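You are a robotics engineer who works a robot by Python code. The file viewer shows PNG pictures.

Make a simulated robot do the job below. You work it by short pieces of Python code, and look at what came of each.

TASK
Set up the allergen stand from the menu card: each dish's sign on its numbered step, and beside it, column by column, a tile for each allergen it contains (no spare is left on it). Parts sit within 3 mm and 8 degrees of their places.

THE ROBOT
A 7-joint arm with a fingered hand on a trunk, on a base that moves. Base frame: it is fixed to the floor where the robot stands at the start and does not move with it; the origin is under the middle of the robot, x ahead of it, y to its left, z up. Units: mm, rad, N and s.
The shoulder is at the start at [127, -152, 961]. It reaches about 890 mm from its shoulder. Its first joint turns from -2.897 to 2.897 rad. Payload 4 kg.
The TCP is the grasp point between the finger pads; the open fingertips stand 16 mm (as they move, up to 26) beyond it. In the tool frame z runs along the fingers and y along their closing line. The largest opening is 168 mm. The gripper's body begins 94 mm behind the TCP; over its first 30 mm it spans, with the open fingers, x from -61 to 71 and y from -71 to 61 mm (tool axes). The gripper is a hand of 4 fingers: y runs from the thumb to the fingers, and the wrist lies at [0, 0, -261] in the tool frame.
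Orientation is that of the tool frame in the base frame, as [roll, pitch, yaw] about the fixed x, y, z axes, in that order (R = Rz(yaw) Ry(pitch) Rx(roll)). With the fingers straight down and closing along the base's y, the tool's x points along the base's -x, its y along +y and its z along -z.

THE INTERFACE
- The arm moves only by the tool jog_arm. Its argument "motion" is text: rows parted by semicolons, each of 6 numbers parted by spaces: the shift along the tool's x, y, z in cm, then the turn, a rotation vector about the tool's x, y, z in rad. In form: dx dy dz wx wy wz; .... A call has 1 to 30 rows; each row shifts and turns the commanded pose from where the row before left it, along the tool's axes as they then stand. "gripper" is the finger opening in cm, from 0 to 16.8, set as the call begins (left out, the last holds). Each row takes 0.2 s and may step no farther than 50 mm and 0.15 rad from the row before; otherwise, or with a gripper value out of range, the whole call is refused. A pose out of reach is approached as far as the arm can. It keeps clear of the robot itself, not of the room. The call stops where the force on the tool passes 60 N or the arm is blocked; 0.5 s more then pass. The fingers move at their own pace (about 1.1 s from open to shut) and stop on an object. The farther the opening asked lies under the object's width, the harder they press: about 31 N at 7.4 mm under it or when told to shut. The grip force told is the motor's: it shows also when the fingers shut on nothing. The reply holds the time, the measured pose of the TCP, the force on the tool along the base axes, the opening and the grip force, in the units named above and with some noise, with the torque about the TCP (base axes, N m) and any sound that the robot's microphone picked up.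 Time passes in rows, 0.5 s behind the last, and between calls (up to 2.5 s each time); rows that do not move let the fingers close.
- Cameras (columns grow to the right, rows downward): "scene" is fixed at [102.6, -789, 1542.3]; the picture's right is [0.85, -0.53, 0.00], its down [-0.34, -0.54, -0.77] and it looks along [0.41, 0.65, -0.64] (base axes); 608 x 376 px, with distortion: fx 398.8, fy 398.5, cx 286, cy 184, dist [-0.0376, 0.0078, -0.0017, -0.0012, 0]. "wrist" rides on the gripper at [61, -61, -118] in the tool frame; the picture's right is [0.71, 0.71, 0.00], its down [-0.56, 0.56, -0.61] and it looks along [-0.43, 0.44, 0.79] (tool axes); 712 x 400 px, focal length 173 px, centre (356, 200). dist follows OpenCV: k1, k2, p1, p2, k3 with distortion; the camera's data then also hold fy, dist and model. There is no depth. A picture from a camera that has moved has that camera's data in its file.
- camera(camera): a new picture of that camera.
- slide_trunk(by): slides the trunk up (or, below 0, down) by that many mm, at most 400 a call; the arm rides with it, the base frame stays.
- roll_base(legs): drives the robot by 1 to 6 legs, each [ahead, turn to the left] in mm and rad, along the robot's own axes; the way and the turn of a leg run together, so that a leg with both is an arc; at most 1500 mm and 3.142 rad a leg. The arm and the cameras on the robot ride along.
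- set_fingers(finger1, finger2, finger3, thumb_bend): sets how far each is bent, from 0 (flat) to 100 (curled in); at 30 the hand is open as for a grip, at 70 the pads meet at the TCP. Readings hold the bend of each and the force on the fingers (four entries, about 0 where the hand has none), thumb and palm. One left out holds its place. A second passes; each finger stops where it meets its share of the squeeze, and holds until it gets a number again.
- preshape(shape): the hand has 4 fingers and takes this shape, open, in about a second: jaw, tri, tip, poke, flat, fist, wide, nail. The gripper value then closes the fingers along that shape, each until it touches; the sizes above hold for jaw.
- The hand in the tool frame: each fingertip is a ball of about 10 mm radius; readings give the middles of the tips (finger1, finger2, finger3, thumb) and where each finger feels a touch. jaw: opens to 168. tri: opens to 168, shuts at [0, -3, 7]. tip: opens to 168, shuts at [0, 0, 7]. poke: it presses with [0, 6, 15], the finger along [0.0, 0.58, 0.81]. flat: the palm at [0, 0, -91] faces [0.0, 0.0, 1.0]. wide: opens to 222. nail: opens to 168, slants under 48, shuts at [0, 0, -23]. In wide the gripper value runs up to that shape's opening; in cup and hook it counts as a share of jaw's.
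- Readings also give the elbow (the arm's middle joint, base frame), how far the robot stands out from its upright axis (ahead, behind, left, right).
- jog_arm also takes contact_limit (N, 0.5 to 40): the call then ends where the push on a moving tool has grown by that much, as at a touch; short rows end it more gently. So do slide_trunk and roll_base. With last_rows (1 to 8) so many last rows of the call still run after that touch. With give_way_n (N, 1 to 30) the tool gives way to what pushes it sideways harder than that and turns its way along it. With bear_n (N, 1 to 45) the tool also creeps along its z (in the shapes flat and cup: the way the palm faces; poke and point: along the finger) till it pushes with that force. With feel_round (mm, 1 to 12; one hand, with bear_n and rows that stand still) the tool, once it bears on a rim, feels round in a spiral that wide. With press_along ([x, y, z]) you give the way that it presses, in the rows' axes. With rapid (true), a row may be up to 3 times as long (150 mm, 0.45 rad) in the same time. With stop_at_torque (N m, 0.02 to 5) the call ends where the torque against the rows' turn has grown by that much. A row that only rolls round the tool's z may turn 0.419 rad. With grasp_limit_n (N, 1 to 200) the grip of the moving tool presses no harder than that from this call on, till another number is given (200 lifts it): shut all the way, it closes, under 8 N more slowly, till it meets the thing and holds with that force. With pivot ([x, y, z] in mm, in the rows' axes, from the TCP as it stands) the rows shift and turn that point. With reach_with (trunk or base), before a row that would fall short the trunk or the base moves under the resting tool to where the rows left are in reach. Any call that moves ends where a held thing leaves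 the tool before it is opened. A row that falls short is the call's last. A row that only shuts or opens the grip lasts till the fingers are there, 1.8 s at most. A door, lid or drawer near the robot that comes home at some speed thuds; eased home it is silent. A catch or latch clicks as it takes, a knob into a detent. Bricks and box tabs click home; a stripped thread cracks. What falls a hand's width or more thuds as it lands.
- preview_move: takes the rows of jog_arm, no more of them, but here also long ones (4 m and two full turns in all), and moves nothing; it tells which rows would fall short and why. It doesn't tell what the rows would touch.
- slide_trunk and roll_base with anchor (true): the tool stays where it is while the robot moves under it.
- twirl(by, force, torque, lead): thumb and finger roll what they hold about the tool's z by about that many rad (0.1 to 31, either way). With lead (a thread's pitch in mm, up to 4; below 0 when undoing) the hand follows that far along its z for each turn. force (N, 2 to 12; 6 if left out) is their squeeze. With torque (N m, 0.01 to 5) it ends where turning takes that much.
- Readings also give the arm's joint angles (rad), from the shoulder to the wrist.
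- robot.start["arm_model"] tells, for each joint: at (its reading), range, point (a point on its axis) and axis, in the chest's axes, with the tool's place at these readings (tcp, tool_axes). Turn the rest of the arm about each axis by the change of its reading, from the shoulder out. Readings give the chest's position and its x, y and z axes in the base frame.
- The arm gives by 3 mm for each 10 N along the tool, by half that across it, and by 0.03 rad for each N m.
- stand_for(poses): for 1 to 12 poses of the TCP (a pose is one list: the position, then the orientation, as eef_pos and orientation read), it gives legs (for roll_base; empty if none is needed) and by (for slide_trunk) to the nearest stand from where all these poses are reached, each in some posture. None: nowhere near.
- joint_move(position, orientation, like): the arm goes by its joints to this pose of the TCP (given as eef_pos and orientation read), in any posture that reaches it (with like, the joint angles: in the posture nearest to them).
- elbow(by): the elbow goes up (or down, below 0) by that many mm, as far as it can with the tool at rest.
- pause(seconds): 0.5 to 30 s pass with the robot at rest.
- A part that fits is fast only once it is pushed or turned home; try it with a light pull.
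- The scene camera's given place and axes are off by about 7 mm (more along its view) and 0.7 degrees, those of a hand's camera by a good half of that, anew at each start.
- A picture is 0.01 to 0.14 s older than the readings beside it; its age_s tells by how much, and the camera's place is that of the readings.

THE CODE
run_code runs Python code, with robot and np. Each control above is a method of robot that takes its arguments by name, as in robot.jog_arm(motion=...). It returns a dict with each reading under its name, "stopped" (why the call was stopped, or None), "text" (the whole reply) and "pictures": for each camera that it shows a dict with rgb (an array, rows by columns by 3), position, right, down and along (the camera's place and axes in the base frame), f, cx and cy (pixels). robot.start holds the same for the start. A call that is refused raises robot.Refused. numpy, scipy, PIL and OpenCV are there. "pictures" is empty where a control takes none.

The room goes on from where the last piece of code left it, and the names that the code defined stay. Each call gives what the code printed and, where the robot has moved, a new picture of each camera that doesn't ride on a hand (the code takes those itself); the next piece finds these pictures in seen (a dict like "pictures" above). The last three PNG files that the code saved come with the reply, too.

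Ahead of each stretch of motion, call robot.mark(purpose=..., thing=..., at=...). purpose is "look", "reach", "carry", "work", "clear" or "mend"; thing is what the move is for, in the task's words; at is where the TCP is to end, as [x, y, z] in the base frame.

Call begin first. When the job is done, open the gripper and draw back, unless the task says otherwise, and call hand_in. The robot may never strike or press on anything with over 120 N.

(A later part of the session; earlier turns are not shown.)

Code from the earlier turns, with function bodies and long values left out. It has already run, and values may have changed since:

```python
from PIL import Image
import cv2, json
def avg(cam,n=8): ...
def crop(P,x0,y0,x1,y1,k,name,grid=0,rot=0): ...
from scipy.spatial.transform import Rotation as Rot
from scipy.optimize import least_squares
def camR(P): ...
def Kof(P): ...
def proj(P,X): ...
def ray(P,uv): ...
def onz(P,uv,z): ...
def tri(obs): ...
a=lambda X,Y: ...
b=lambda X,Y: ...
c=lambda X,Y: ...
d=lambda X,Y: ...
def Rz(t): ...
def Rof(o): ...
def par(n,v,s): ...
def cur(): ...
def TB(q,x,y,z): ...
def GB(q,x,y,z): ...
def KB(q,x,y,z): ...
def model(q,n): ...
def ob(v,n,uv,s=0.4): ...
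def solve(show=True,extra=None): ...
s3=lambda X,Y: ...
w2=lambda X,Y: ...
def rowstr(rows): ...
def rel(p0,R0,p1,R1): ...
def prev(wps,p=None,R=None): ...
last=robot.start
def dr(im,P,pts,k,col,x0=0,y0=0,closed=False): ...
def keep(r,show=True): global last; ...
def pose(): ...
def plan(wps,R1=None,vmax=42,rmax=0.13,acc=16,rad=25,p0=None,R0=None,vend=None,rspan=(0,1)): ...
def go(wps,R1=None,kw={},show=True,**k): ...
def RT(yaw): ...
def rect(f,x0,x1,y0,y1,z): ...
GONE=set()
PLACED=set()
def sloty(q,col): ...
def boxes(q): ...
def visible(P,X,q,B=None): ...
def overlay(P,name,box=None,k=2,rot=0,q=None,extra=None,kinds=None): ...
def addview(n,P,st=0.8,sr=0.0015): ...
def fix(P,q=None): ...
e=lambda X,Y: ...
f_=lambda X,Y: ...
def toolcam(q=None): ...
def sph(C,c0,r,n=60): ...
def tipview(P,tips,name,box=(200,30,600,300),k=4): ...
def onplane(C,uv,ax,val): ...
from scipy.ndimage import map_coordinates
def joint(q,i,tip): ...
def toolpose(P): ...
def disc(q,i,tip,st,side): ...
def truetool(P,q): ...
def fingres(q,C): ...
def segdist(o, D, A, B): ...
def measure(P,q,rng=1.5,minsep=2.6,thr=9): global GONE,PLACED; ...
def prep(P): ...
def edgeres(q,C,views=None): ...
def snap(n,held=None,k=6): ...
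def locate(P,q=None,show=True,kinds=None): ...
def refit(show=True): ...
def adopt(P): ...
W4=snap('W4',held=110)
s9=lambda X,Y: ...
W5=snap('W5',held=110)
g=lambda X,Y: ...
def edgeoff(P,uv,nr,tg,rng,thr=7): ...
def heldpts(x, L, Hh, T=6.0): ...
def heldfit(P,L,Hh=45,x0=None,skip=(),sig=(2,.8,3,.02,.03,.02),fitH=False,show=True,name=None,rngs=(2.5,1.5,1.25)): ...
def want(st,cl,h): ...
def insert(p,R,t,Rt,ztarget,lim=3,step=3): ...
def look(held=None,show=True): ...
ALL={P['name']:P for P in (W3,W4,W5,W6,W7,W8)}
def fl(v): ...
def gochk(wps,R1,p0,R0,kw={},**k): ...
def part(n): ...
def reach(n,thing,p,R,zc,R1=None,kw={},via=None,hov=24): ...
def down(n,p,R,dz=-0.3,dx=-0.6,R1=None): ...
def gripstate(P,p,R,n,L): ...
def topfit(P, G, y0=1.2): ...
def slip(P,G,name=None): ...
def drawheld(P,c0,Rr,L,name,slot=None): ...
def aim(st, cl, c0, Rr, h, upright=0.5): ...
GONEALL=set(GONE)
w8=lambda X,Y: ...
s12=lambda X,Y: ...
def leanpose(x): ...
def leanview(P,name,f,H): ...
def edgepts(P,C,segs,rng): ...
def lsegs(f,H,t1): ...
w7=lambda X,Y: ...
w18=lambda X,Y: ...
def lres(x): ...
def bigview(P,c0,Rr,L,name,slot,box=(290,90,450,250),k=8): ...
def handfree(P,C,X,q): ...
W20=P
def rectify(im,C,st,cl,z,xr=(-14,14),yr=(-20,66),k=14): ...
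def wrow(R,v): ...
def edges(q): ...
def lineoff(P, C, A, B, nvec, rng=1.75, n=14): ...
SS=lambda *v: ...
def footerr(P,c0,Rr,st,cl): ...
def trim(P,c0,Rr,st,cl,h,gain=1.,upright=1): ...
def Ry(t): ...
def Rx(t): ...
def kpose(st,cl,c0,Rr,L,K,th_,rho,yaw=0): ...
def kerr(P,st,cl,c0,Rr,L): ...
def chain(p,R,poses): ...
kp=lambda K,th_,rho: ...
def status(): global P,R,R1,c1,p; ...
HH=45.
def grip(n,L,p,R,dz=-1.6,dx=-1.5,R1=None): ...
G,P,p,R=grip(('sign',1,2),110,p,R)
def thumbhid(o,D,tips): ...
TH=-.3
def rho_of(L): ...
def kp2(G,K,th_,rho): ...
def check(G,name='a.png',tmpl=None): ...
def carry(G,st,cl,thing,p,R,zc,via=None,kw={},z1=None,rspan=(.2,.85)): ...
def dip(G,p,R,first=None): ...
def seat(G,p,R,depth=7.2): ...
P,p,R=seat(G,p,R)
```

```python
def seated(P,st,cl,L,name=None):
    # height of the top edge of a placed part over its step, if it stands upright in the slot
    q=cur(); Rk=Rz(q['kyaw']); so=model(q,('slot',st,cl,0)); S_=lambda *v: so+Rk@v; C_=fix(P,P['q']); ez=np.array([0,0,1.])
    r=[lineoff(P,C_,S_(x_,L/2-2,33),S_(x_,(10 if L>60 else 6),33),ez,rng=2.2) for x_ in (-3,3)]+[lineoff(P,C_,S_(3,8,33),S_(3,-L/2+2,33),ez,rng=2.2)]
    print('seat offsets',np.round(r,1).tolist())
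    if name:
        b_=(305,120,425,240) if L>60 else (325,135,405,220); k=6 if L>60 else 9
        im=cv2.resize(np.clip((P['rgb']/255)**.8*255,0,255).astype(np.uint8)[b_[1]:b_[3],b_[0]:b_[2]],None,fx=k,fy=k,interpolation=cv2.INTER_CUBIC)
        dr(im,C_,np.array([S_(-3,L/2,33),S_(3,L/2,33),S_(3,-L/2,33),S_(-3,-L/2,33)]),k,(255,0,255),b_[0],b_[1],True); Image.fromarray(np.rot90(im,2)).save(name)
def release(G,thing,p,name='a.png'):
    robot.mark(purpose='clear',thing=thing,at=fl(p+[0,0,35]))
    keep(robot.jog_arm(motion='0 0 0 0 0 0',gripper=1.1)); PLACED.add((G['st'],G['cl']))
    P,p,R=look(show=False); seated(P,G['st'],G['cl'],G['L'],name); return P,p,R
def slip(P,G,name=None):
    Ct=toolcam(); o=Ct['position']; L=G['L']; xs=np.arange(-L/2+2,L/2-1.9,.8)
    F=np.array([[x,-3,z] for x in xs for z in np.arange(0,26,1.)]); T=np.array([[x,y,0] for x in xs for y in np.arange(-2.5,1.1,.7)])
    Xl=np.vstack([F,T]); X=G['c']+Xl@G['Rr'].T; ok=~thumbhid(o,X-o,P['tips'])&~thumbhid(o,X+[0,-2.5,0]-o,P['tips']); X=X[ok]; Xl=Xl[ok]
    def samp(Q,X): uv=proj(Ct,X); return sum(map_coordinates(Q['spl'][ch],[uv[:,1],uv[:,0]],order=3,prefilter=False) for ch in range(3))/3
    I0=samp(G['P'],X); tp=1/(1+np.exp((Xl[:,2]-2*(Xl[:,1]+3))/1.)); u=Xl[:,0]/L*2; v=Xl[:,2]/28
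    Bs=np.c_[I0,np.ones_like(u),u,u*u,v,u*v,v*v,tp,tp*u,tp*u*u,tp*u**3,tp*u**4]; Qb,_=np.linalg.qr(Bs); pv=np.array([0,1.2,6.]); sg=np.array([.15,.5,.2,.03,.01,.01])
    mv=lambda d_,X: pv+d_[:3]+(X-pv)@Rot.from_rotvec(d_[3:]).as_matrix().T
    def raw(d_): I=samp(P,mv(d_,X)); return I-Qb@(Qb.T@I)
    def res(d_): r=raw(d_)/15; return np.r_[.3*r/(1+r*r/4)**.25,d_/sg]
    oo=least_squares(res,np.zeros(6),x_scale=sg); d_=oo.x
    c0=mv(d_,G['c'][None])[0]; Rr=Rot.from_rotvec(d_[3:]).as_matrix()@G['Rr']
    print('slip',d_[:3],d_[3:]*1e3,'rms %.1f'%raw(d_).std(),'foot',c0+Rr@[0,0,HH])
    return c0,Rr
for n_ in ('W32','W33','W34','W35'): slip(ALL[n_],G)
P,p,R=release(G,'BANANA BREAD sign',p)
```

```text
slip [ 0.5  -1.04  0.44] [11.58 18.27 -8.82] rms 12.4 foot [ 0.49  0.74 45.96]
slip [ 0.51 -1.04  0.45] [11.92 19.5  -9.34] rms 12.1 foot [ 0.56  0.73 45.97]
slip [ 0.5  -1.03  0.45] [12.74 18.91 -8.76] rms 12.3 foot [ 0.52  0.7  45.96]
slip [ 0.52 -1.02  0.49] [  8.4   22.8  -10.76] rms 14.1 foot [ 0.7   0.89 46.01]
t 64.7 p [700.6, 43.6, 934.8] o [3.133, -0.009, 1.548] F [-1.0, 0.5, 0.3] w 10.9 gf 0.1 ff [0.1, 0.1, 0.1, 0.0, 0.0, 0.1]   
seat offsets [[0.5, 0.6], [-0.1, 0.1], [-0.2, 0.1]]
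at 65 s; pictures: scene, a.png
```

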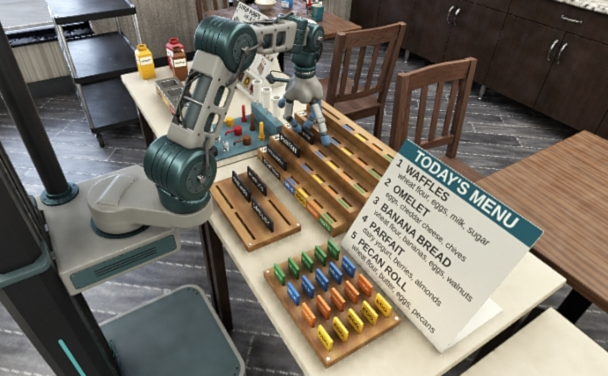

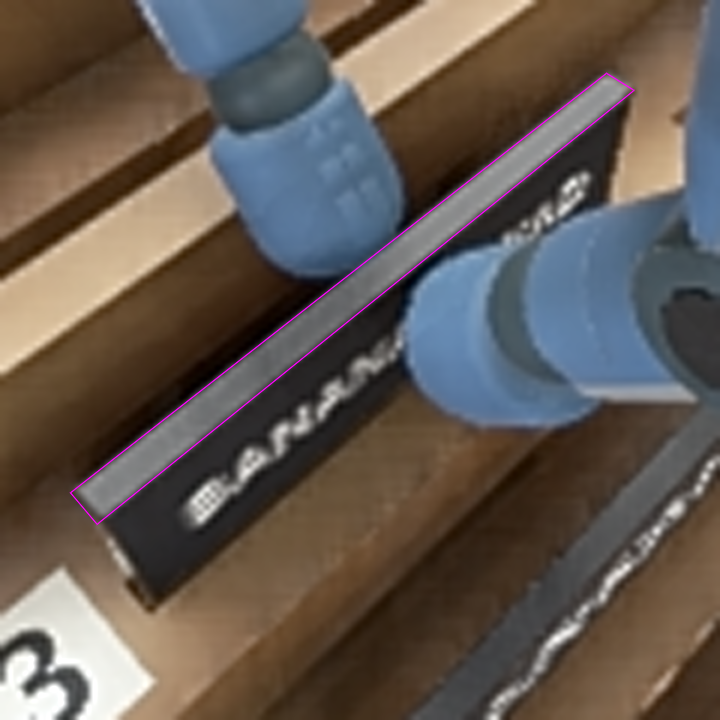

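```python
def shift2d(A,B,pts):
    def g_(Q,uv): return np.concatenate([map_coordinates(Q['spl'][ch],[uv[:,1],uv[:,0]],order=3,prefilter=False) for ch in range(3)])
    I0=g_(A,pts); n=len(pts); u=(pts-pts.mean(0))/10; one=np.kron(np.eye(3),np.ones((n,1))); Bs=np.c_[I0,one,np.tile(u,(3,1))]; Qb,_=np.linalg.qr(Bs)
    def res(d_): I=g_(B,pts+d_); return (I-Qb@(Qb.T@I))/8
    return least_squares(res,[0.,0.],loss='soft_l1').x
def disk(c_,r): return np.array([[c_[0]+i,c_[1]+j] for i in np.arange(-r,r+.1,.7) for j in np.arange(-r,r+.1,.7) if i*i+j*j<=r*r])
Ct=toolcam()
for A,B in ((W4,W5),(ALL['W31'],ALL['W32']),(ALL['W32'],ALL['W35'])):
    print(A['name'],B['name'],'thumb neck',shift2d(A,B,disk((345,190),5)),'finger neck',shift2d(A,B,disk((376,222),6)),'thumb disc',shift2d(A,B,disk((311,186),10)),'text',shift2d(A,B,disk((388,160),3.5)))
for v in ([0,1,0],[0,0,1]): print(v,[proj(Ct,np.array(X_)+v)[0]-proj(Ct,X_)[0] for X_ in ([0,-20,-8],[0,20,-8],[40,-3,15])])
```

```text
W4 W5 thumb neck [0.15 0.2 ] finger neck [-0.42  0.1 ] thumb disc [0.3  0.22] text [0.07 0.18]
W31 W32 thumb neck [ 0.37 -0.16] finger neck [-0.11  0.16] thumb disc [0.35 0.29] text [-0.01  5.1 ]
W32 W35 thumb neck [-0.1  -0.07] finger neck [-0.39  0.08] thumb disc [-0.11  0.11] text [-0.    0.03]
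[0, 1, 0] [array([0.95, 0.74]), array([0.75, 0.59]), array([0.75, 0.8 ])]
[0, 0, 1] [array([ 0.1 , -0.72]), array([-0.08, -0.78]), array([-0.17, -0.51])]
at 65 s; pictures: none, as the robot has not moved
```

```python
SG=np.array([.3,.2,2.,.03,.02,.01])
def slip(P,G,name=None):
    Ct=toolcam(); o=Ct['position']; L=G['L']; xs=np.arange(-L/2+2,L/2-1.9,.8)
    F=np.array([[x,-3,z] for x in xs for z in np.arange(0,26,1.)]); T=np.array([[x,y,0] for x in xs for y in np.arange(-2.5,1.1,.7)])
    Xl=np.vstack([F,T]); X=G['c']+Xl@G['Rr'].T; ok=~thumbhid(o,X-o,P['tips'])&~thumbhid(o,X+[0,-2,0]-o,P['tips']); X=X[ok]; Xl=Xl[ok]
    def samp(Q,X): uv=proj(Ct,X); return sum(map_coordinates(Q['spl'][ch],[uv[:,1],uv[:,0]],order=3,prefilter=False) for ch in range(3))/3
    I0=samp(G['P'],X); tp=1/(1+np.exp((Xl[:,2]-2*(Xl[:,1]+3))/1.)); u=Xl[:,0]/L*2; v=Xl[:,2]/28
    Bs=np.c_[I0,np.ones_like(u),u,u*u,v,u*v,v*v,tp,tp*u,tp*u*u,tp*u**3,tp*u**4]; Qb,_=np.linalg.qr(Bs); pv=np.array([0,1.2,6.]); sg=SG
    mv=lambda d_,X: pv+d_[:3]+(X-pv)@Rot.from_rotvec(d_[3:]).as_matrix().T
    def raw(d_): I=samp(P,mv(d_,X)); return I-Qb@(Qb.T@I)
    def res(d_): r=raw(d_)/15; return np.r_[.25*r/(1+r*r/4)**.25,d_/sg]
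    oo=min((least_squares(res,np.array([0,0,z0,0,0,0.]),x_scale=sg) for z0 in (0.,2.)),key=lambda o_:o_.cost); d_=oo.x
    c0=mv(d_,G['c'][None])[0]; Rr=Rot.from_rotvec(d_[3:]).as_matrix()@G['Rr']
    print('slip',d_[:3],d_[3:]*1e3,'rms %.1f'%raw(d_).std(),'foot',c0+Rr@[0,0,HH])
    return c0,Rr
for n_ in ('W32','W33','W34','W35'): kerr(ALL[n_],3,-1,*slip(ALL[n_],G),110)
def grip(n,L,p,R,dz=-2.6,dx=-1.2,R1=None):
    down(n,p,R,dz=dz,dx=dx,R1=R1); print(last['fingertips'],last.get('touch'))
    keep(robot.jog_arm(motion='0 0 0 0 0 0',gripper=0,grasp_limit_n=14)); print(last['bend'],last['fingertips'],last.get('touch'))
    GONE.add(n); GONEALL.add(n)
    P,p,R=look(held=L); G=gripstate(P,p,R,n,L); topfit(P,G,y0=1.2); drawheld(P,G['c'],G['Rr'],L,'b.png')
    return G,P,p,R
P,p,R=reach(('sign',1,1),'OMELET sign',p,R,968,via=[[640,15,960]])
print(part(('sign',1,1))[0]-p); overlay(P,'w.png',(270,80,510,280),4,rot=2,q=P['q'])
```

```text
slip [ 0.11 -0.03  2.54] [19.45  1.87 -0.85] rms 11.8 foot [-0.56  1.44 48.06]
corner [ 3.43 53.89 -1.24] pitch,roll,yaw [-281.14  -45.28   -0.9 ]
slip [ 0.11 -0.04  2.54] [19.94  1.6  -0.56] rms 11.6 foot [-0.56  1.41 48.05]
corner [-2.89 53.45 -2.29] pitch,roll,yaw [-279.1   -33.02   -0.68]
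slip [ 0.11 -0.03  2.53] [20.56  1.58 -0.33] rms 11.7 foot [-0.57  1.4  48.04]
corner [-1.9  54.03 -3.97] pitch,roll,yaw [-277.64  -33.37   -0.49]
slip [0.06 0.05 2.76] [18.4  15.74 -6.36] rms 12.6 foot [-0.05  1.57 48.28]
corner [-3.11 55.   -8.28] pitch,roll,yaw [-18.65  20.77   3.98]
t 67.3 p [460.1, -132.0, 876.4] o [3.138, 0.0, 1.535] F [-0.6, 0.0, -0.6] w 11.4 gf 0.0 ff [0.0, 0.1, 0.1, 0.0, 0.0, 0.1]   
W37 edges 172 rms 0.38 dt [-0.69 -0.6   1.11] dr [ 1.41 -0.5  -1.19] TCP [ 459.11 -131.85  876.74] rot [  0.32  -3.37 -35.99]
[  1.27   0.33 -23.66]
at 67 s; pictures: scene, w.png
```

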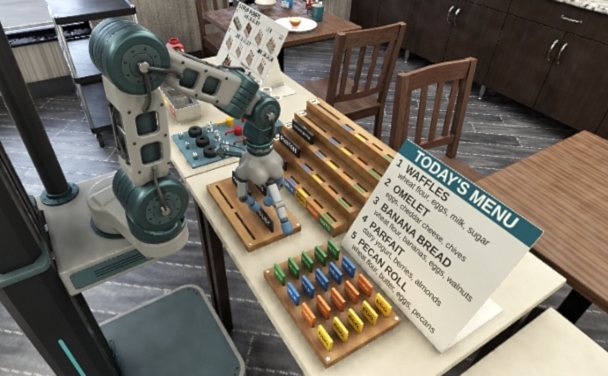

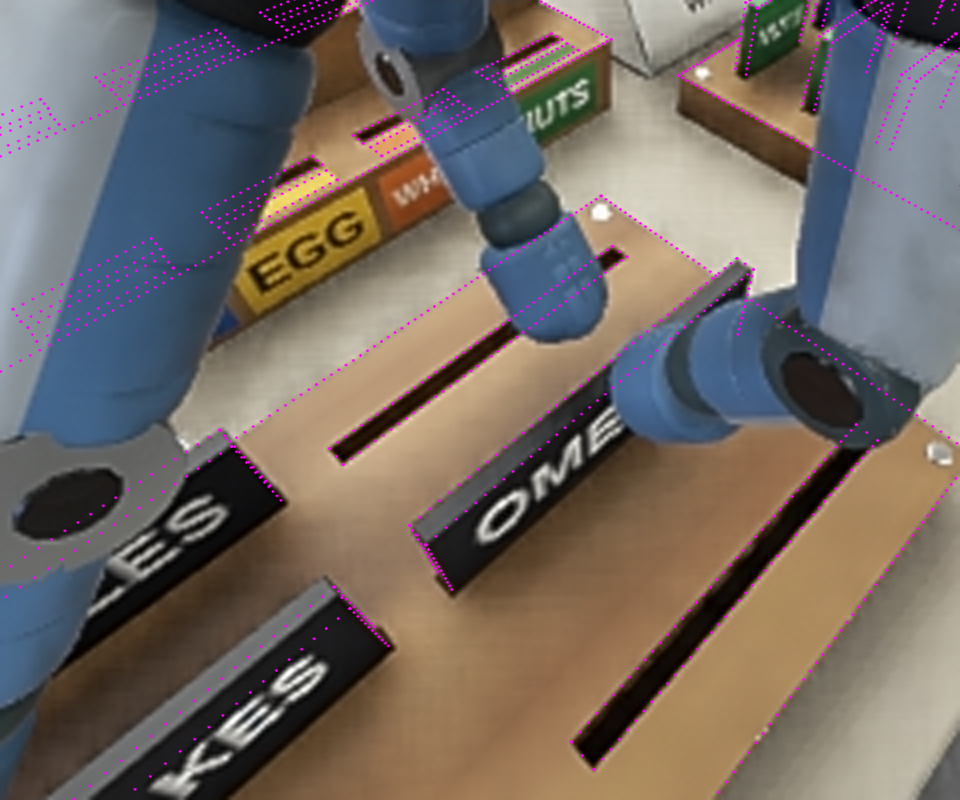

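```python
HH=44.3
def carry(G,st,cl,thing,p,R,zc,via=None,kw={},z1=None,rspan=(.2,.85),pre=(17,-1.2,20)):
    G['st'],G['cl']=st,cl; G.pop('now',None); rho=rho_of(G['L'])
    t,Rt=kp2(G,(5,-1.2,7.5),TH,rho); t0,_=kp2(G,pre,TH,rho); robot.mark(purpose='carry',thing=thing,at=fl(kp2(G,(-3,0,-7),-.04,0)[0]))
    z1=z1 or max(p[2]+70,min(zc,p[2]+95))
    gochk([[p[0],p[1],z1]]+(via or [])+[[t0[0]-2,t0[1],max(zc,t0[2]+10)],t0,t],Rt,p,R,kw=kw,rspan=rspan,vmax=42,acc=12,vend=8)
    print(last['bend'],last.get('touch'))
    return check(G)
G,P,p,R=grip(('sign',1,1),110,p,R,R1=Rx(.035)@RT(cur()['gyaw']))
P,p,R=carry(G,2,-1,'OMELET sign',p,R,992,via=[[610,0,975]])
```

```text
t 68.6 p [459.2, -132.1, 852.1] o [-3.134, -0.031, 1.526] F [0.4, 0.0, 0.7] w 11.4 gf 0.0 ff [0.0, 0.0, 0.0, 0.1, 0.0, 0.0]   
[[124.0, -0.1, -12.5], [0.2, 13.8, 5.8], [-124.0, -0.2, -12.8], [0.1, -14.0, 5.6]] None
t 69.9 p [459.5, -131.1, 851.5] o [-3.133, -0.037, 1.527] F [0.9, 0.8, 1.2] w 5.4 gf 13.9 ff [2.1, 11.5, 0.0, 0.0, 11.3, 0.1]   
[13.0, 70.0, 16.0, 69.0] [[115.2, -0.1, -4.8], [0.4, 9.6, 5.6], [-111.2, 0.5, -3.2], [0.0, -10.7, 4.9]] [[115.2, 0.5, 2.9], [0.1, 2.5, 6.2], None, [0.2, -2.8, 4.2]]
W38 edges 153 rms 0.39 dt [-1.31 -1.16 -0.85] dr [ 0.85 -0.59  0.24] TCP [ 459.34 -130.94  851.77] rot [ 37.47   6.07 -41.7 ]
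in slot: along 0.78 lean 0.54 mm yaw -0.000 top [ 0.29  1.59 -1.31] foot [-1.37  1.27 42.96] {'tn': 32, 'tf': 39, 'tl': 3, 'tr': 3, 'vr': 6}
t 73.7 p [742.7, 43.3, 974.8] o [2.83, 0.015, 1.554] F [0.0, 0.0, -1.0] w 5.5 gf 13.8 ff [0.0, 11.3, 0.1, 0.0, 11.4, 0.0]   
[27.0, 70.0, 27.0, 69.0] [None, [0.2, 2.8, 4.8], None, [-0.1, -2.6, 4.1]]
W39 edges 438 rms 0.30 dt [ 0.37 -0.37 -0.02] dr [ 1.43 -1.05  0.21] TCP [741.4   43.15 975.32] rot [ -15.15 -310.98  -15.66]
slip [0.03 0.03 1.37] [-309.41   -5.09   -9.67] rms 6.7 foot [-1.47 12.57 42.54]
corner [17.24 53.13  8.53] pitch,roll,yaw [-613.85  -54.06   -4.99]
at 74 s; pictures: scene, b.png, a.png
```

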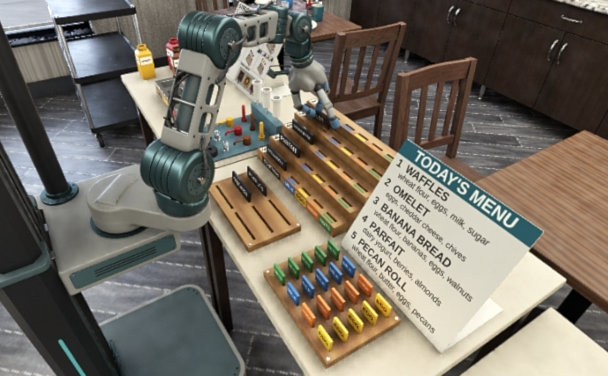

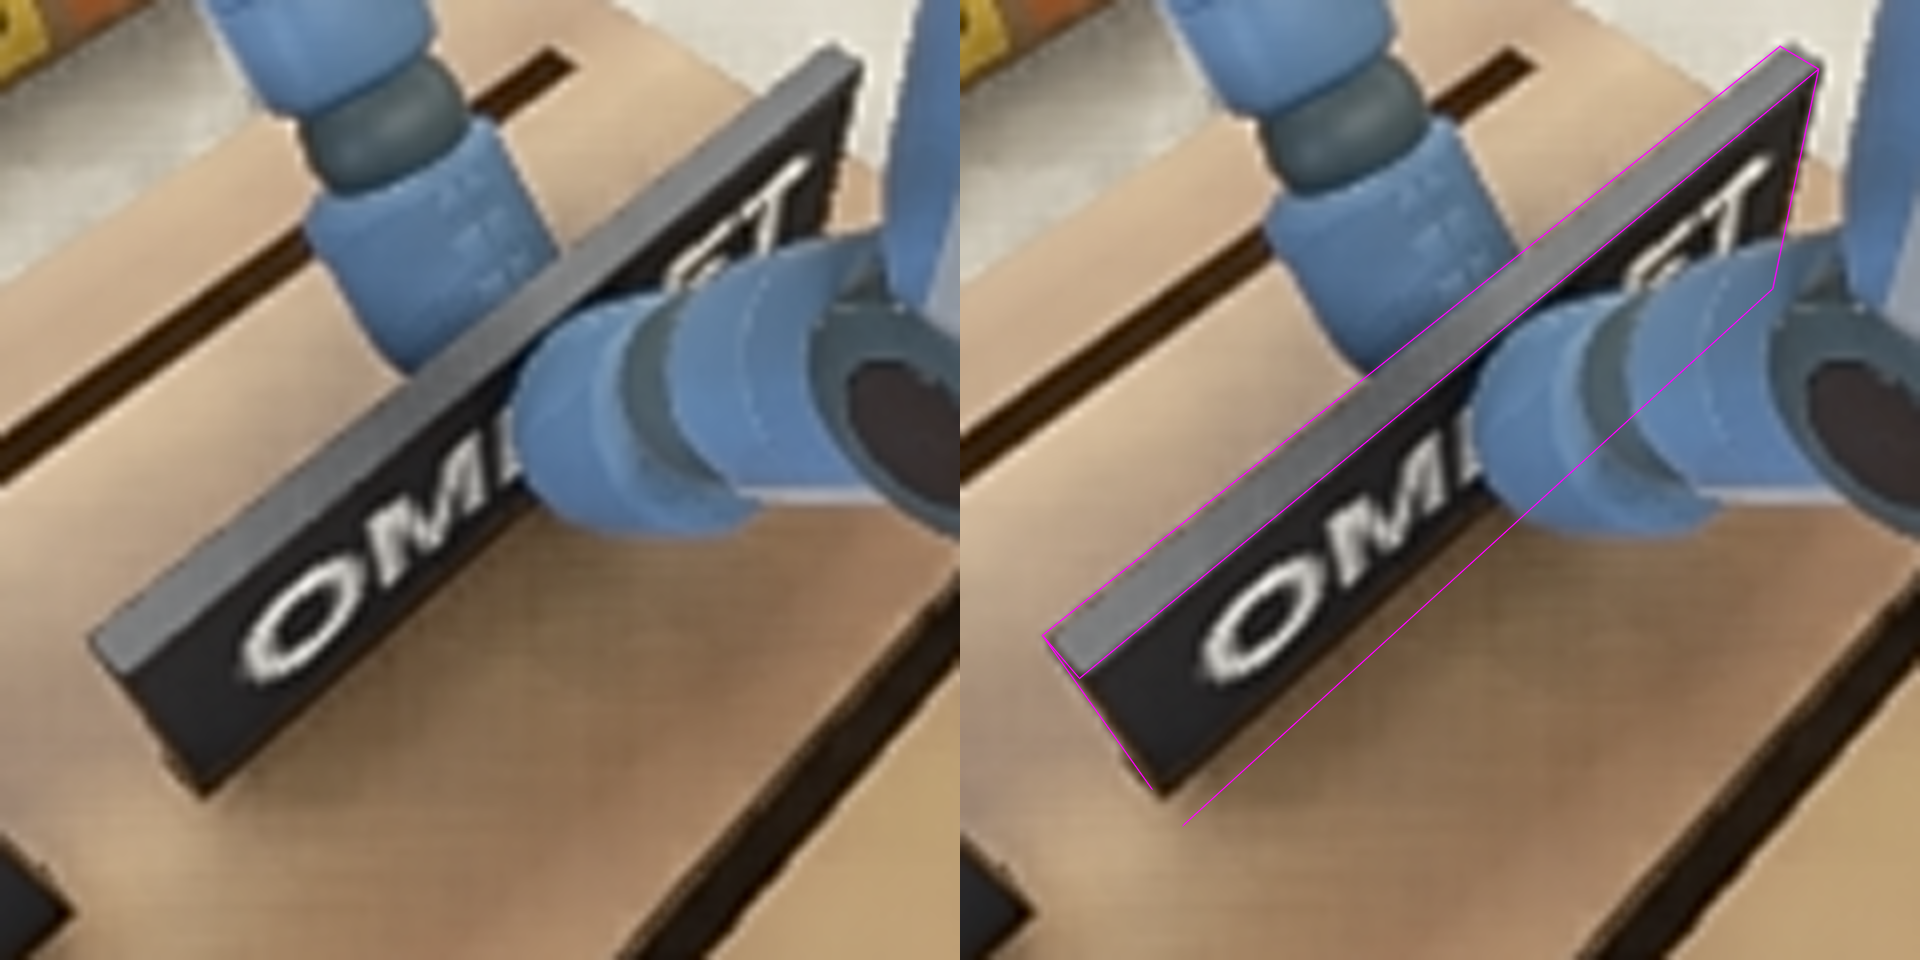

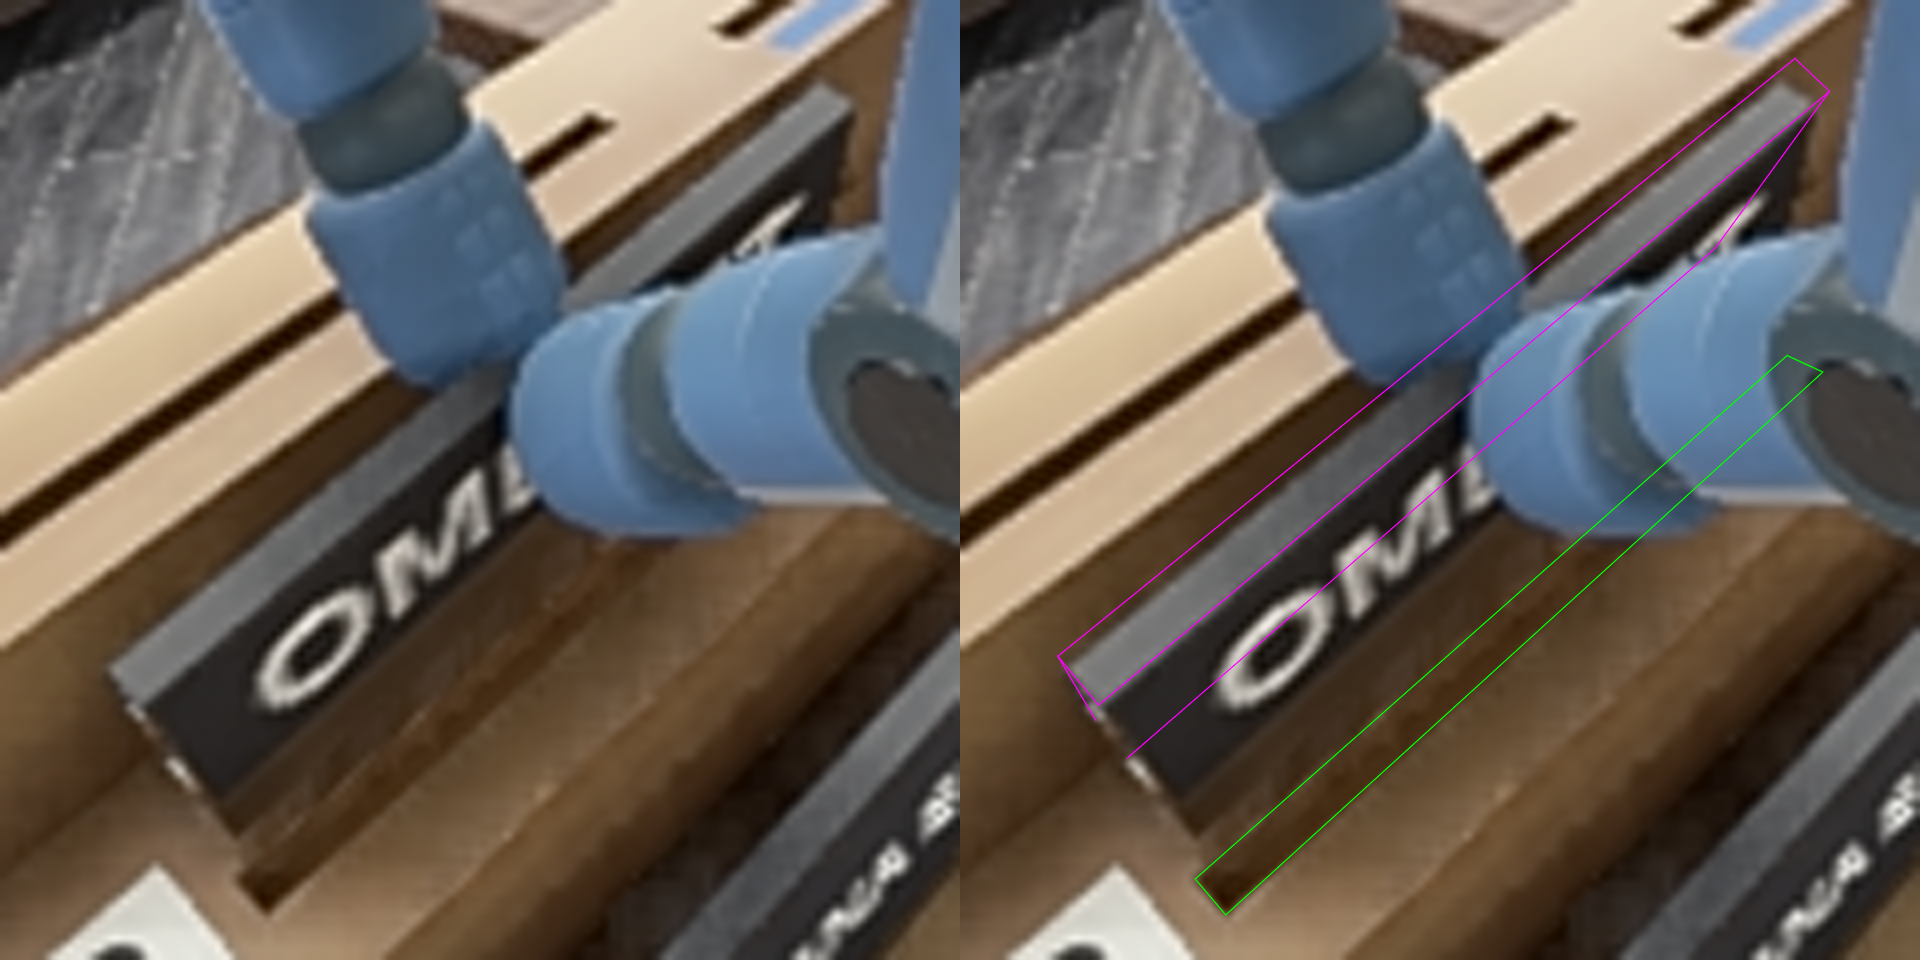

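```python
def slip(P,G,name=None,starts=(0.,2.,4.,6.)):
    Ct=toolcam(); o=Ct['position']; L=G['L']; xs=np.arange(-L/2+2,L/2-1.9,.8)
    F=np.array([[x,-3,z] for x in xs for z in np.arange(0,26,1.)]); T=np.array([[x,y,0] for x in xs for y in np.arange(-2.5,1.1,.7)])
    Xl=np.vstack([F,T]); X=G['c']+Xl@G['Rr'].T; ok=~thumbhid(o,X-o,P['tips'])&~thumbhid(o,X+[0,0,4]-o,P['tips']); X=X[ok]; Xl=Xl[ok]
    def samp(Q,X): uv=proj(Ct,X); return sum(map_coordinates(Q['spl'][ch],[uv[:,1],uv[:,0]],order=3,prefilter=False) for ch in range(3))/3
    I0=samp(G['P'],X); tp=1/(1+np.exp((Xl[:,2]-2*(Xl[:,1]+3))/1.)); u=Xl[:,0]/L*2; v=Xl[:,2]/28
    Bs=np.c_[np.ones_like(u),u,u*u,v,u*v,v*v,tp,tp*u,tp*u*u,tp*u**3,tp*u**4]; Qb,_=np.linalg.qr(Bs); pv=np.array([0,1.2,6.]); sg=SG
    hp=lambda I: I-Qb@(Qb.T@I); J0=hp(I0); s0=J0.std()
    mv=lambda d_,X: pv+d_[:3]+(X-pv)@Rot.from_rotvec(d_[3:]).as_matrix().T
    def raw(d_): J=hp(samp(P,mv(d_,X))); return J/J.std()-J0/s0
    def res(d_): r=raw(d_)/.4; return np.r_[.25*r/(1+r*r/4)**.25,d_/sg]
    oo=min((least_squares(res,np.array([0,0,z0,0,0,0.]),x_scale=sg) for z0 in starts),key=lambda o_:o_.cost); d_=oo.x
    c0=mv(d_,G['c'][None])[0]; Rr=Rot.from_rotvec(d_[3:]).as_matrix()@G['Rr']; G['ncc']=1-raw(d_).var()/2
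    print('slip',d_[:3],d_[3:]*1e3,'ncc %.2f'%G['ncc'],'top',c0,'foot',c0+Rr@[0,0,HH])
    return c0,Rr
c0,Rr=slip(P,G); G['now']=(c0,Rr); G['K'],G['ang']=kerr(P,2,-1,c0,Rr,110); G['K'][1]-=55; drawheld(P,c0,Rr,110,'a.png',(2,-1)); print(last['text'])
```

```text
slip [-0.15 -0.16  7.23] [11.17  4.38 -1.39] ncc 0.88 top [0.1  1.51 5.92] foot [-1.36  0.7  50.19]
corner [ 7.45 53.09 -1.05] pitch,roll,yaw [-292.84  -45.6     2.59]
time_s: 73.7
eef_pos: [742.7, 43.3, 974.8]
orientation: [2.83, 0.015, 1.554]
ft_force: [0.0, 0.0, -1.0]
torque: [0.0, 0.0, 0.05]
width: 5.5
gripper_force: 13.8
shape: tip
bend: [27.0, 70.0, 27.0, 69.0]
finger forces: [0.0, 11.3, 0.1, 0.0, 11.4, 0.0]
fingertips: [[96.6, -0.8, 5.0], [-0.2, 8.1, 5.8], [-97.9, 0.8, 5.8], [0.0, -10.7, 4.9]]
touch: [-, [0.2, 2.8, 4.8], -, [-0.1, -2.6, 4.1]]
joint angles: [0.805, -1.262, 0.415, 1.435, 0.284, 1.0, 0.213]
elbow: [401.4, -56.5, 1268.6]
joints allow a turn about the tool's z of: [2.793, -3.142]
trunk travel left (down, up): [-524.0, 66.0]
robot x, y, heading: [100.3, 3.3, 0.0]
stands out: [689.0, 255.0, 267.0, 267.0]
chest position: [99.9, -0.7, 1042.8]
chest axes: [[1.0, -0.0001, 0.0], [0.0001, 1.0, 0.0001], [0.0, -0.0001, 1.0]]
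at 74 s; pictures: a.png
```

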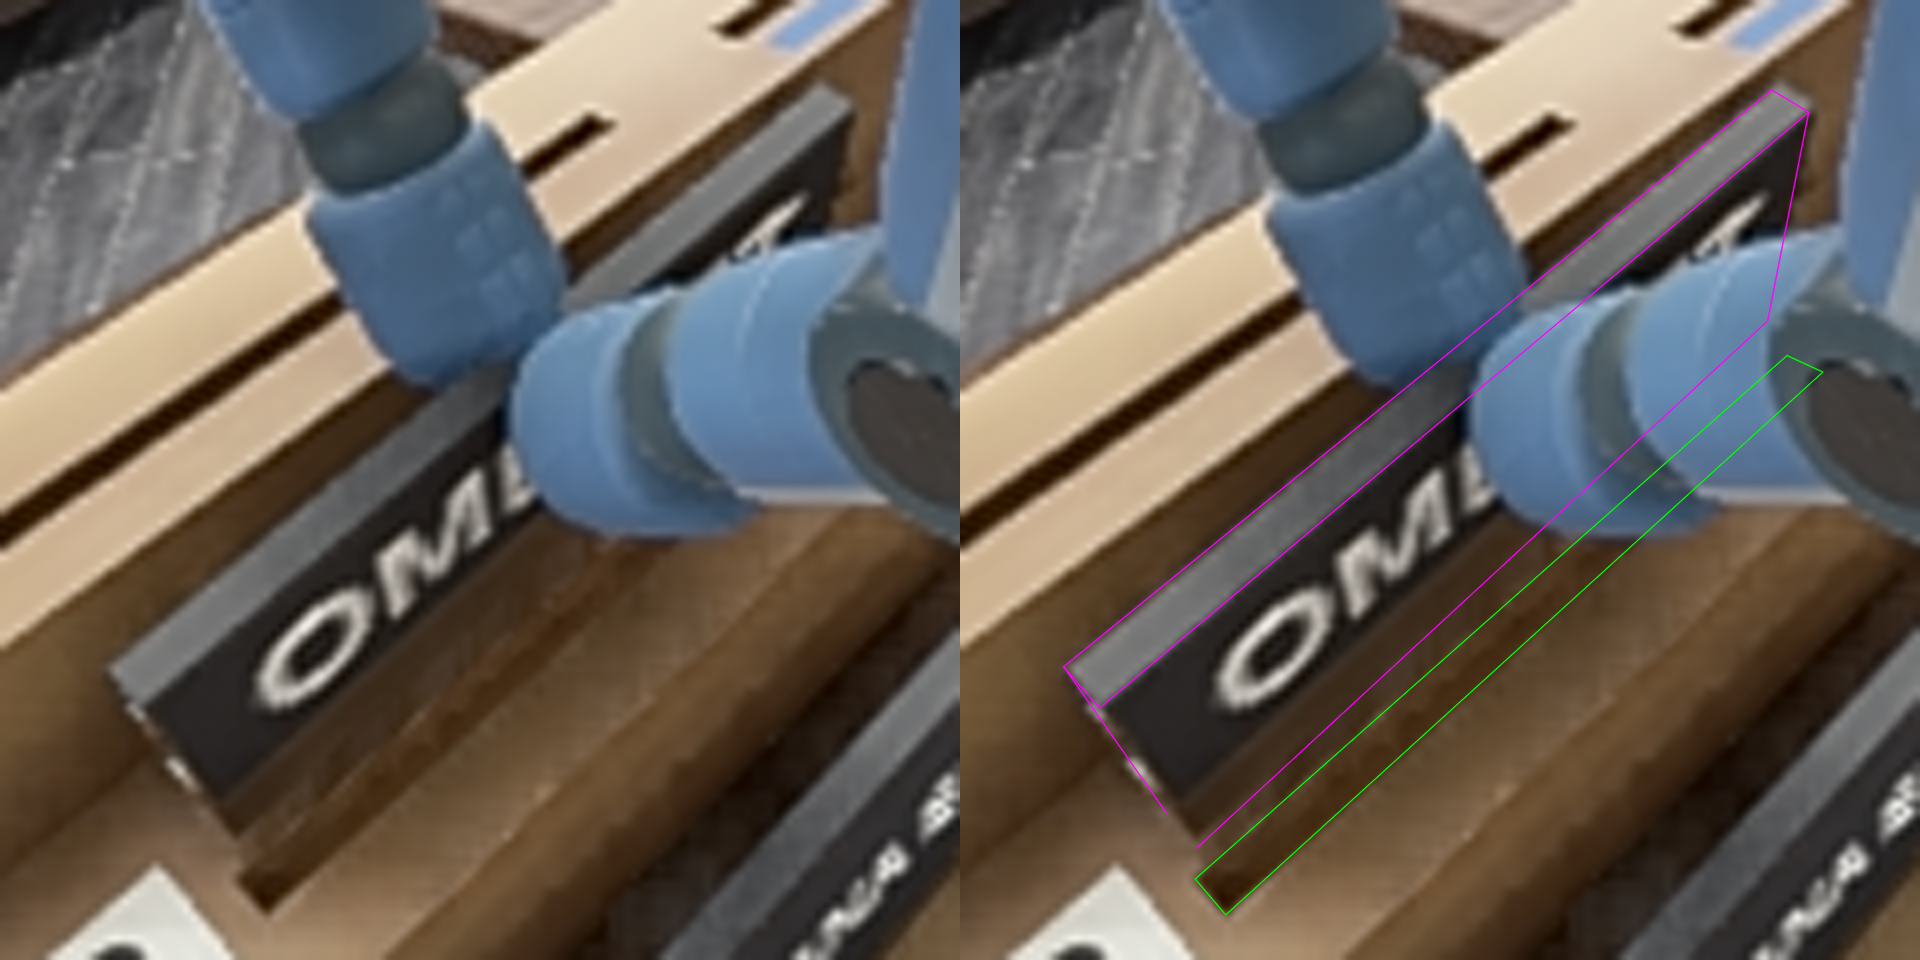

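```python
W29=ALL['W29']; q=cur(); Rk=Rz(q['kyaw']); so=model(q,('slot',4,-1,0)); C29=fix(W29,W29['q'])
ys=np.arange(-8,52,.5); zs_=np.arange(3,27,.5); Yg,Zg=np.meshgrid(ys,zs_); Yg=Yg.ravel(); Zg=Zg.ravel()
def gray(Q,uv): return sum(map_coordinates(Q['spl'][ch],[uv[:,1],uv[:,0]],order=3,prefilter=False) for ch in range(3))/3
Xw=so+np.c_[-3+0*Yg,Yg,33-Zg]@Rk.T; T0=gray(W29,proj(C29,Xw)); Ct=toolcam()
outs=[]
for nm,P_ in (('W26',ALL['W26']),('W20',W20),('W23',ALL['W23'])):
    c_,R_=P_['hb'][:2]
    def pts(d_,Y,Z): return c_+d_[:3]+np.c_[Y,-3+0*Y,Z]@(Rot.from_rotvec(d_[3:]).as_matrix()@R_).T
    def res(d_):
        I=gray(P_,proj(Ct,pts(d_,Yg,Zg))); return np.r_[((I-I.mean())/I.std()-(T0-T0.mean())/T0.std()),d_/[3,3,3,.1,.05,.05]]
    o=min((least_squares(res,[0,y0,z0,0,0,0.],x_scale=[1,1,1,.02,.02,.02]) for y0,z0 in ((0,0),(.6,-1),(1.2,-2))),key=lambda o_:o_.cost); print(nm,o.x,1-o.fun[:-6].var()/2)
    zz=np.arange(-5,52,.1); yy=np.arange(5,50,.1); Y2,Z2=np.meshgrid(yy[::-1],zz); I=gray(P_,proj(Ct,pts(o.x,Y2.ravel(),Z2.ravel()))).reshape(Y2.shape); pr=I.mean(1); gr=np.gradient(pr)
    j=np.argmax(gr*(zz>40)); k=np.argmin(gr*(zz<3)); print(' bottom',zz[j],'top',zz[k]); outs.append((np.clip(I,0,255)/255)**.5*255)
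im=np.hstack(outs).astype(np.uint8); im=np.dstack([im]*3).copy()
for z_ in (0,30,45): im[int((z_+5)*10),::12]=(255,0,0)
Image.fromarray(im).save('a.png')
```

```text
W26 [ 0.73  5.31  3.62  0.17 -0.    0.  ] 0.980484101356901
 bottom 44.39999999999982 top -1.7763568394002505e-14
W20 [-0.18  3.5   4.2   0.13  0.01 -0.  ] 0.9701624675284333
 bottom 44.099999999999824 top -0.10000000000001741
W23 [ 0.39  4.99  3.84  0.15 -0.    0.  ] 0.9719961235059046
 bottom 46.19999999999982 top -1.7763568394002505e-14
at 74 s; pictures: a.png
```

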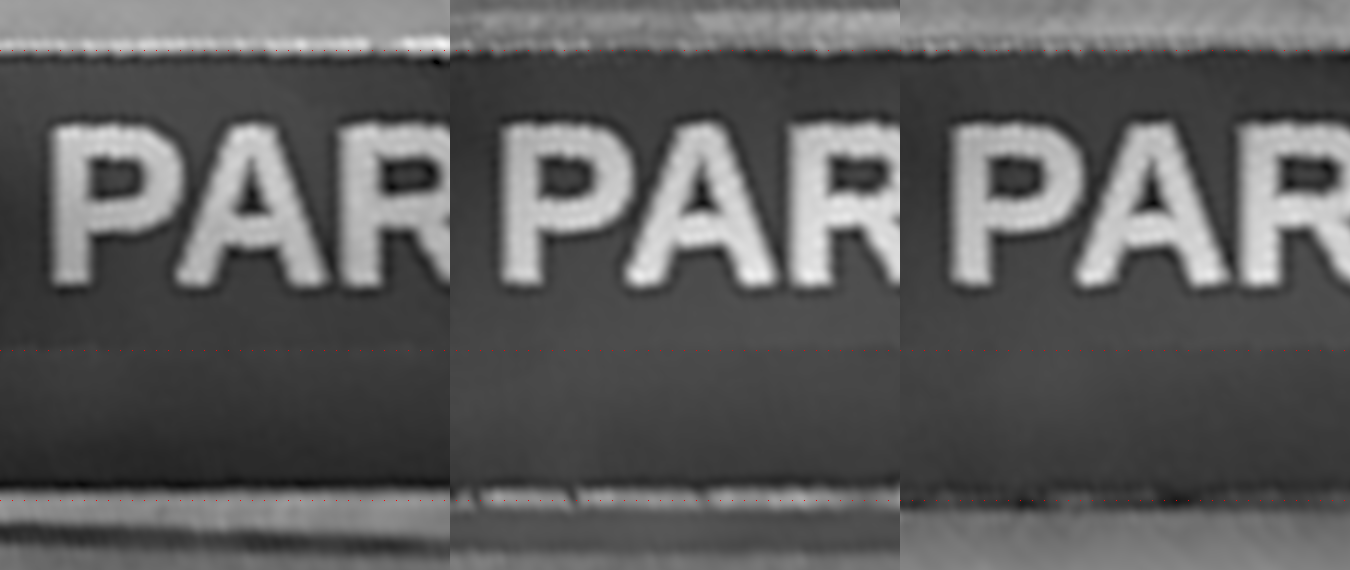

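```python
HH=44.
Rr=Rot.from_rotvec([0,G['now'][1][0,2]*0+Rot.from_matrix(G['now'][1]).as_rotvec()[1],0]).as_matrix()
c0=np.array([G['now'][0][0],.7,4.3]); G['c'],G['Rr'],G['P']=c0,Rr,P; G['now']=(c0,Rr); kerr(P,2,-1,c0,Rr,110)
rho=-.04
ps=[kp2(G,K_,TH,rho) for K_ in ((5.5,-1.5,2.8),(1.4,-1.2,3),(-1.0,-1.2,.9),(-2.4,-1.1,-.6),(-3.2,-.8,-1.9))]
keep(robot.jog_arm(motion=rowstr(chain(p,R,ps)),contact_limit=1.5)); print(last.get('touch'))
P,p,R=check(G)
```

```text
corner [ 7.18 53.14  0.81] pitch,roll,yaw [-311.39  -43.88   -2.93]
t 75.2 p [731.8, 45.6, 972.4] o [2.843, 0.007, 1.552] F [0.8, -1.3, -0.7] w 5.5 gf 14.1 ff [0.0, 11.6, 0.0, 0.1, 11.3, 0.1]   
[None, [0.0, 2.8, 5.7], None, [-0.6, -2.4, 4.4]]
W40 edges 415 rms 0.32 dt [ 0.6  -0.75 -0.18] dr [ 3.01 -0.89  0.18] TCP [731.05  44.79 972.83] rot [  -8.36 -298.89  -17.32]
slip [ 0.04 -0.01 -0.14] [-16.11  -6.89  12.4 ] ncc 0.97 top [0.16 0.67 4.17] foot [-1.6   1.36 48.13]
corner [-2.37 54.63 -1.33] pitch,roll,yaw [-315.4   -39.84  -17.51]
at 75 s; pictures: scene, a.png
```

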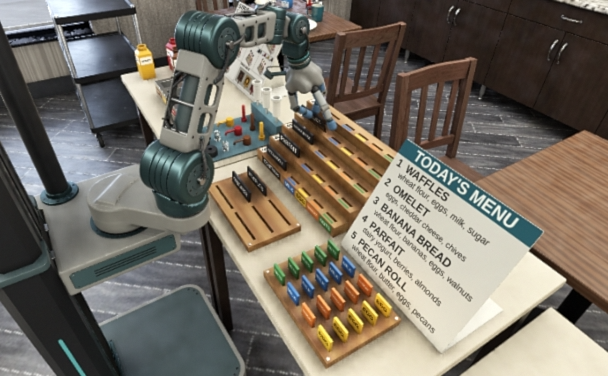

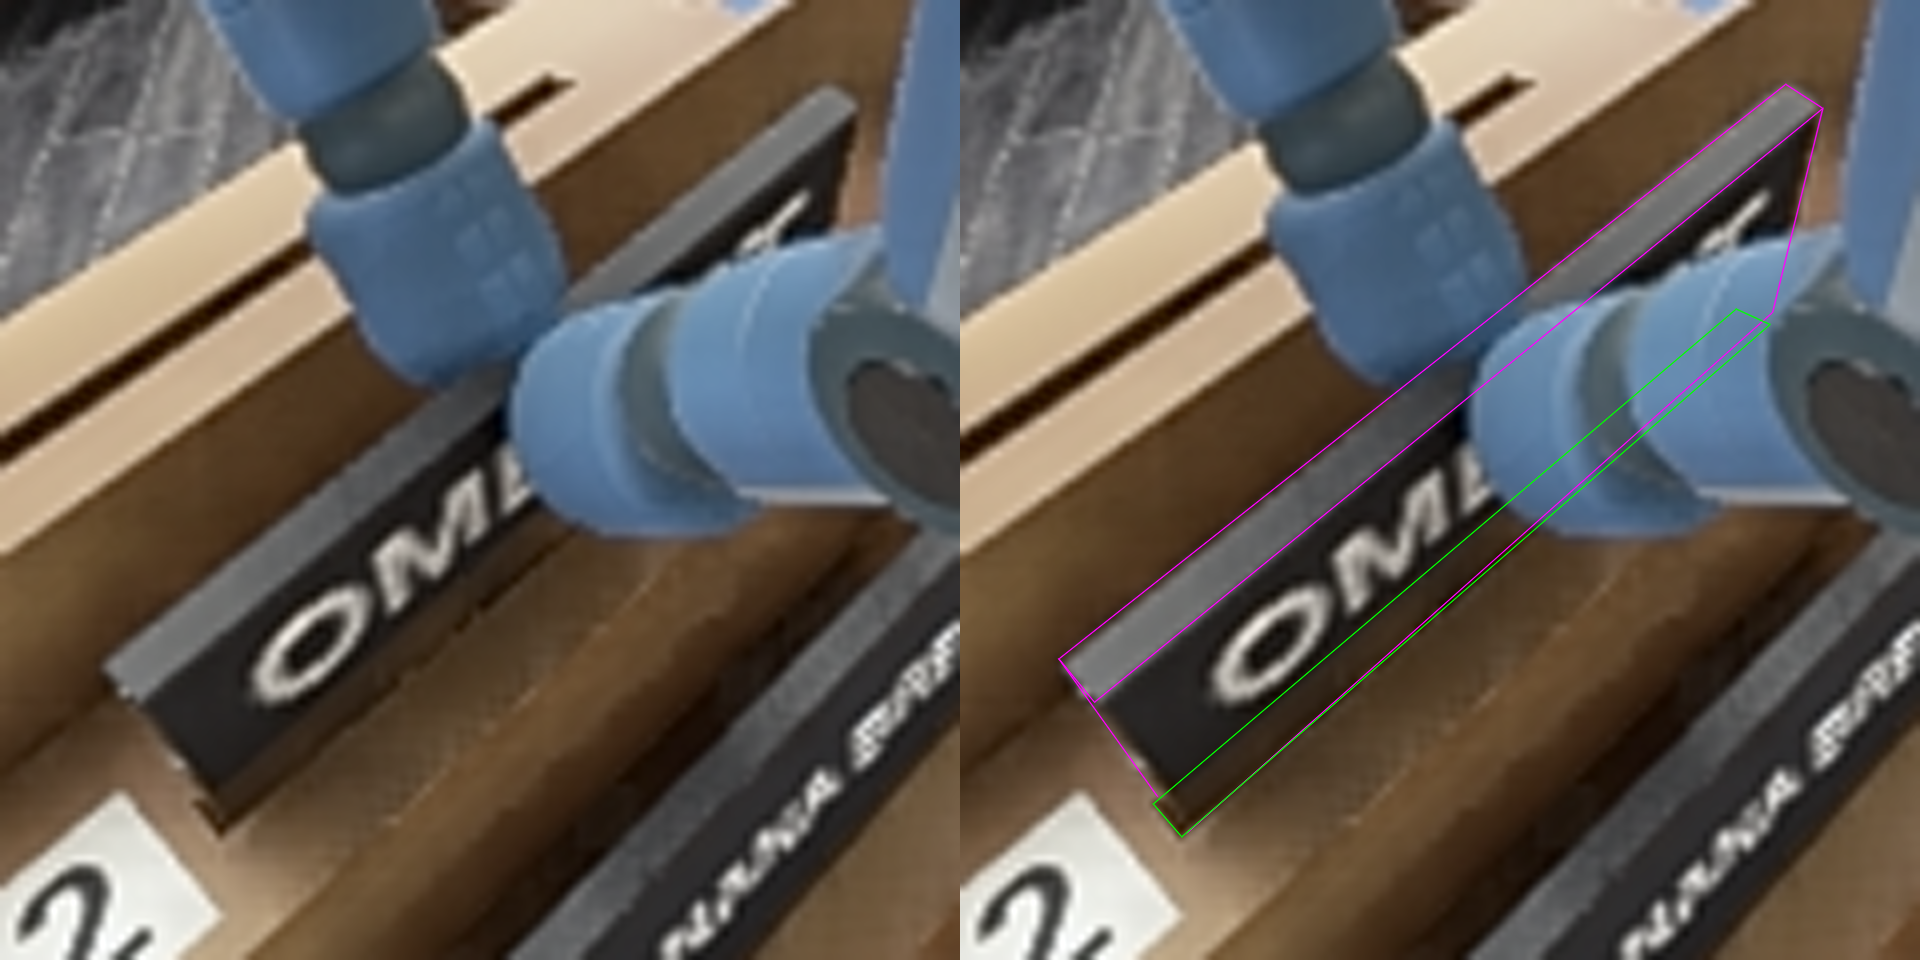

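```python
def seat(G,p,R,depth=7.2,xw=-3.0):
    rho=rho_of(G['L']); s=1 if G['L']>60 else .85
    ps=[kp2(G,(xw+.2,.0,-2.7*s),-.24,rho),kp2(G,(xw+.1,.5,-3.5*s),-.16,rho),kp2(G,(xw,.6,-4.4*s),-.09,rho*.87),kp2(G,(xw,.4,-5.3),-.06,rho*.5),kp2(G,(xw,.2,-6.3),-.04,rho*.2),kp2(G,(xw,.1,-depth),-.04,0)]
    keep(robot.jog_arm(motion=rowstr(chain(p,R,ps)),contact_limit=3)); print(last.get('touch'))
    return check(G)
P,p,R=seat(G,p,R,8.5,-2.6)
```

```text
t 76.9 p [745.2, 43.3, 964.7] o [3.122, -0.04, 1.566] F [-0.5, 0.0, -0.5] w 5.5 gf 13.6 ff [0.0, 11.8, 0.0, 0.0, 11.3, 0.1]   
[None, [0.4, 2.8, 6.1], None, [-0.3, -3.2, 5.3]]
W41 edges 530 rms 0.34 dt [ 1.51 -0.89  0.49] dr [ 0.05 -0.19 -0.93] TCP [744.41  42.76 964.72] rot [ 41.26 -21.13  -5.16]
slip [ 0.05 -0.01 -0.1 ] [-31.22   2.77  19.49] ncc 0.98 top [0.15 0.64 4.21] foot [-1.19  1.99 48.17]
corner [-2.52 55.58 -8.37] pitch,roll,yaw [-51.37  11.85  -0.9 ]
at 77 s; pictures: scene, a.png
```

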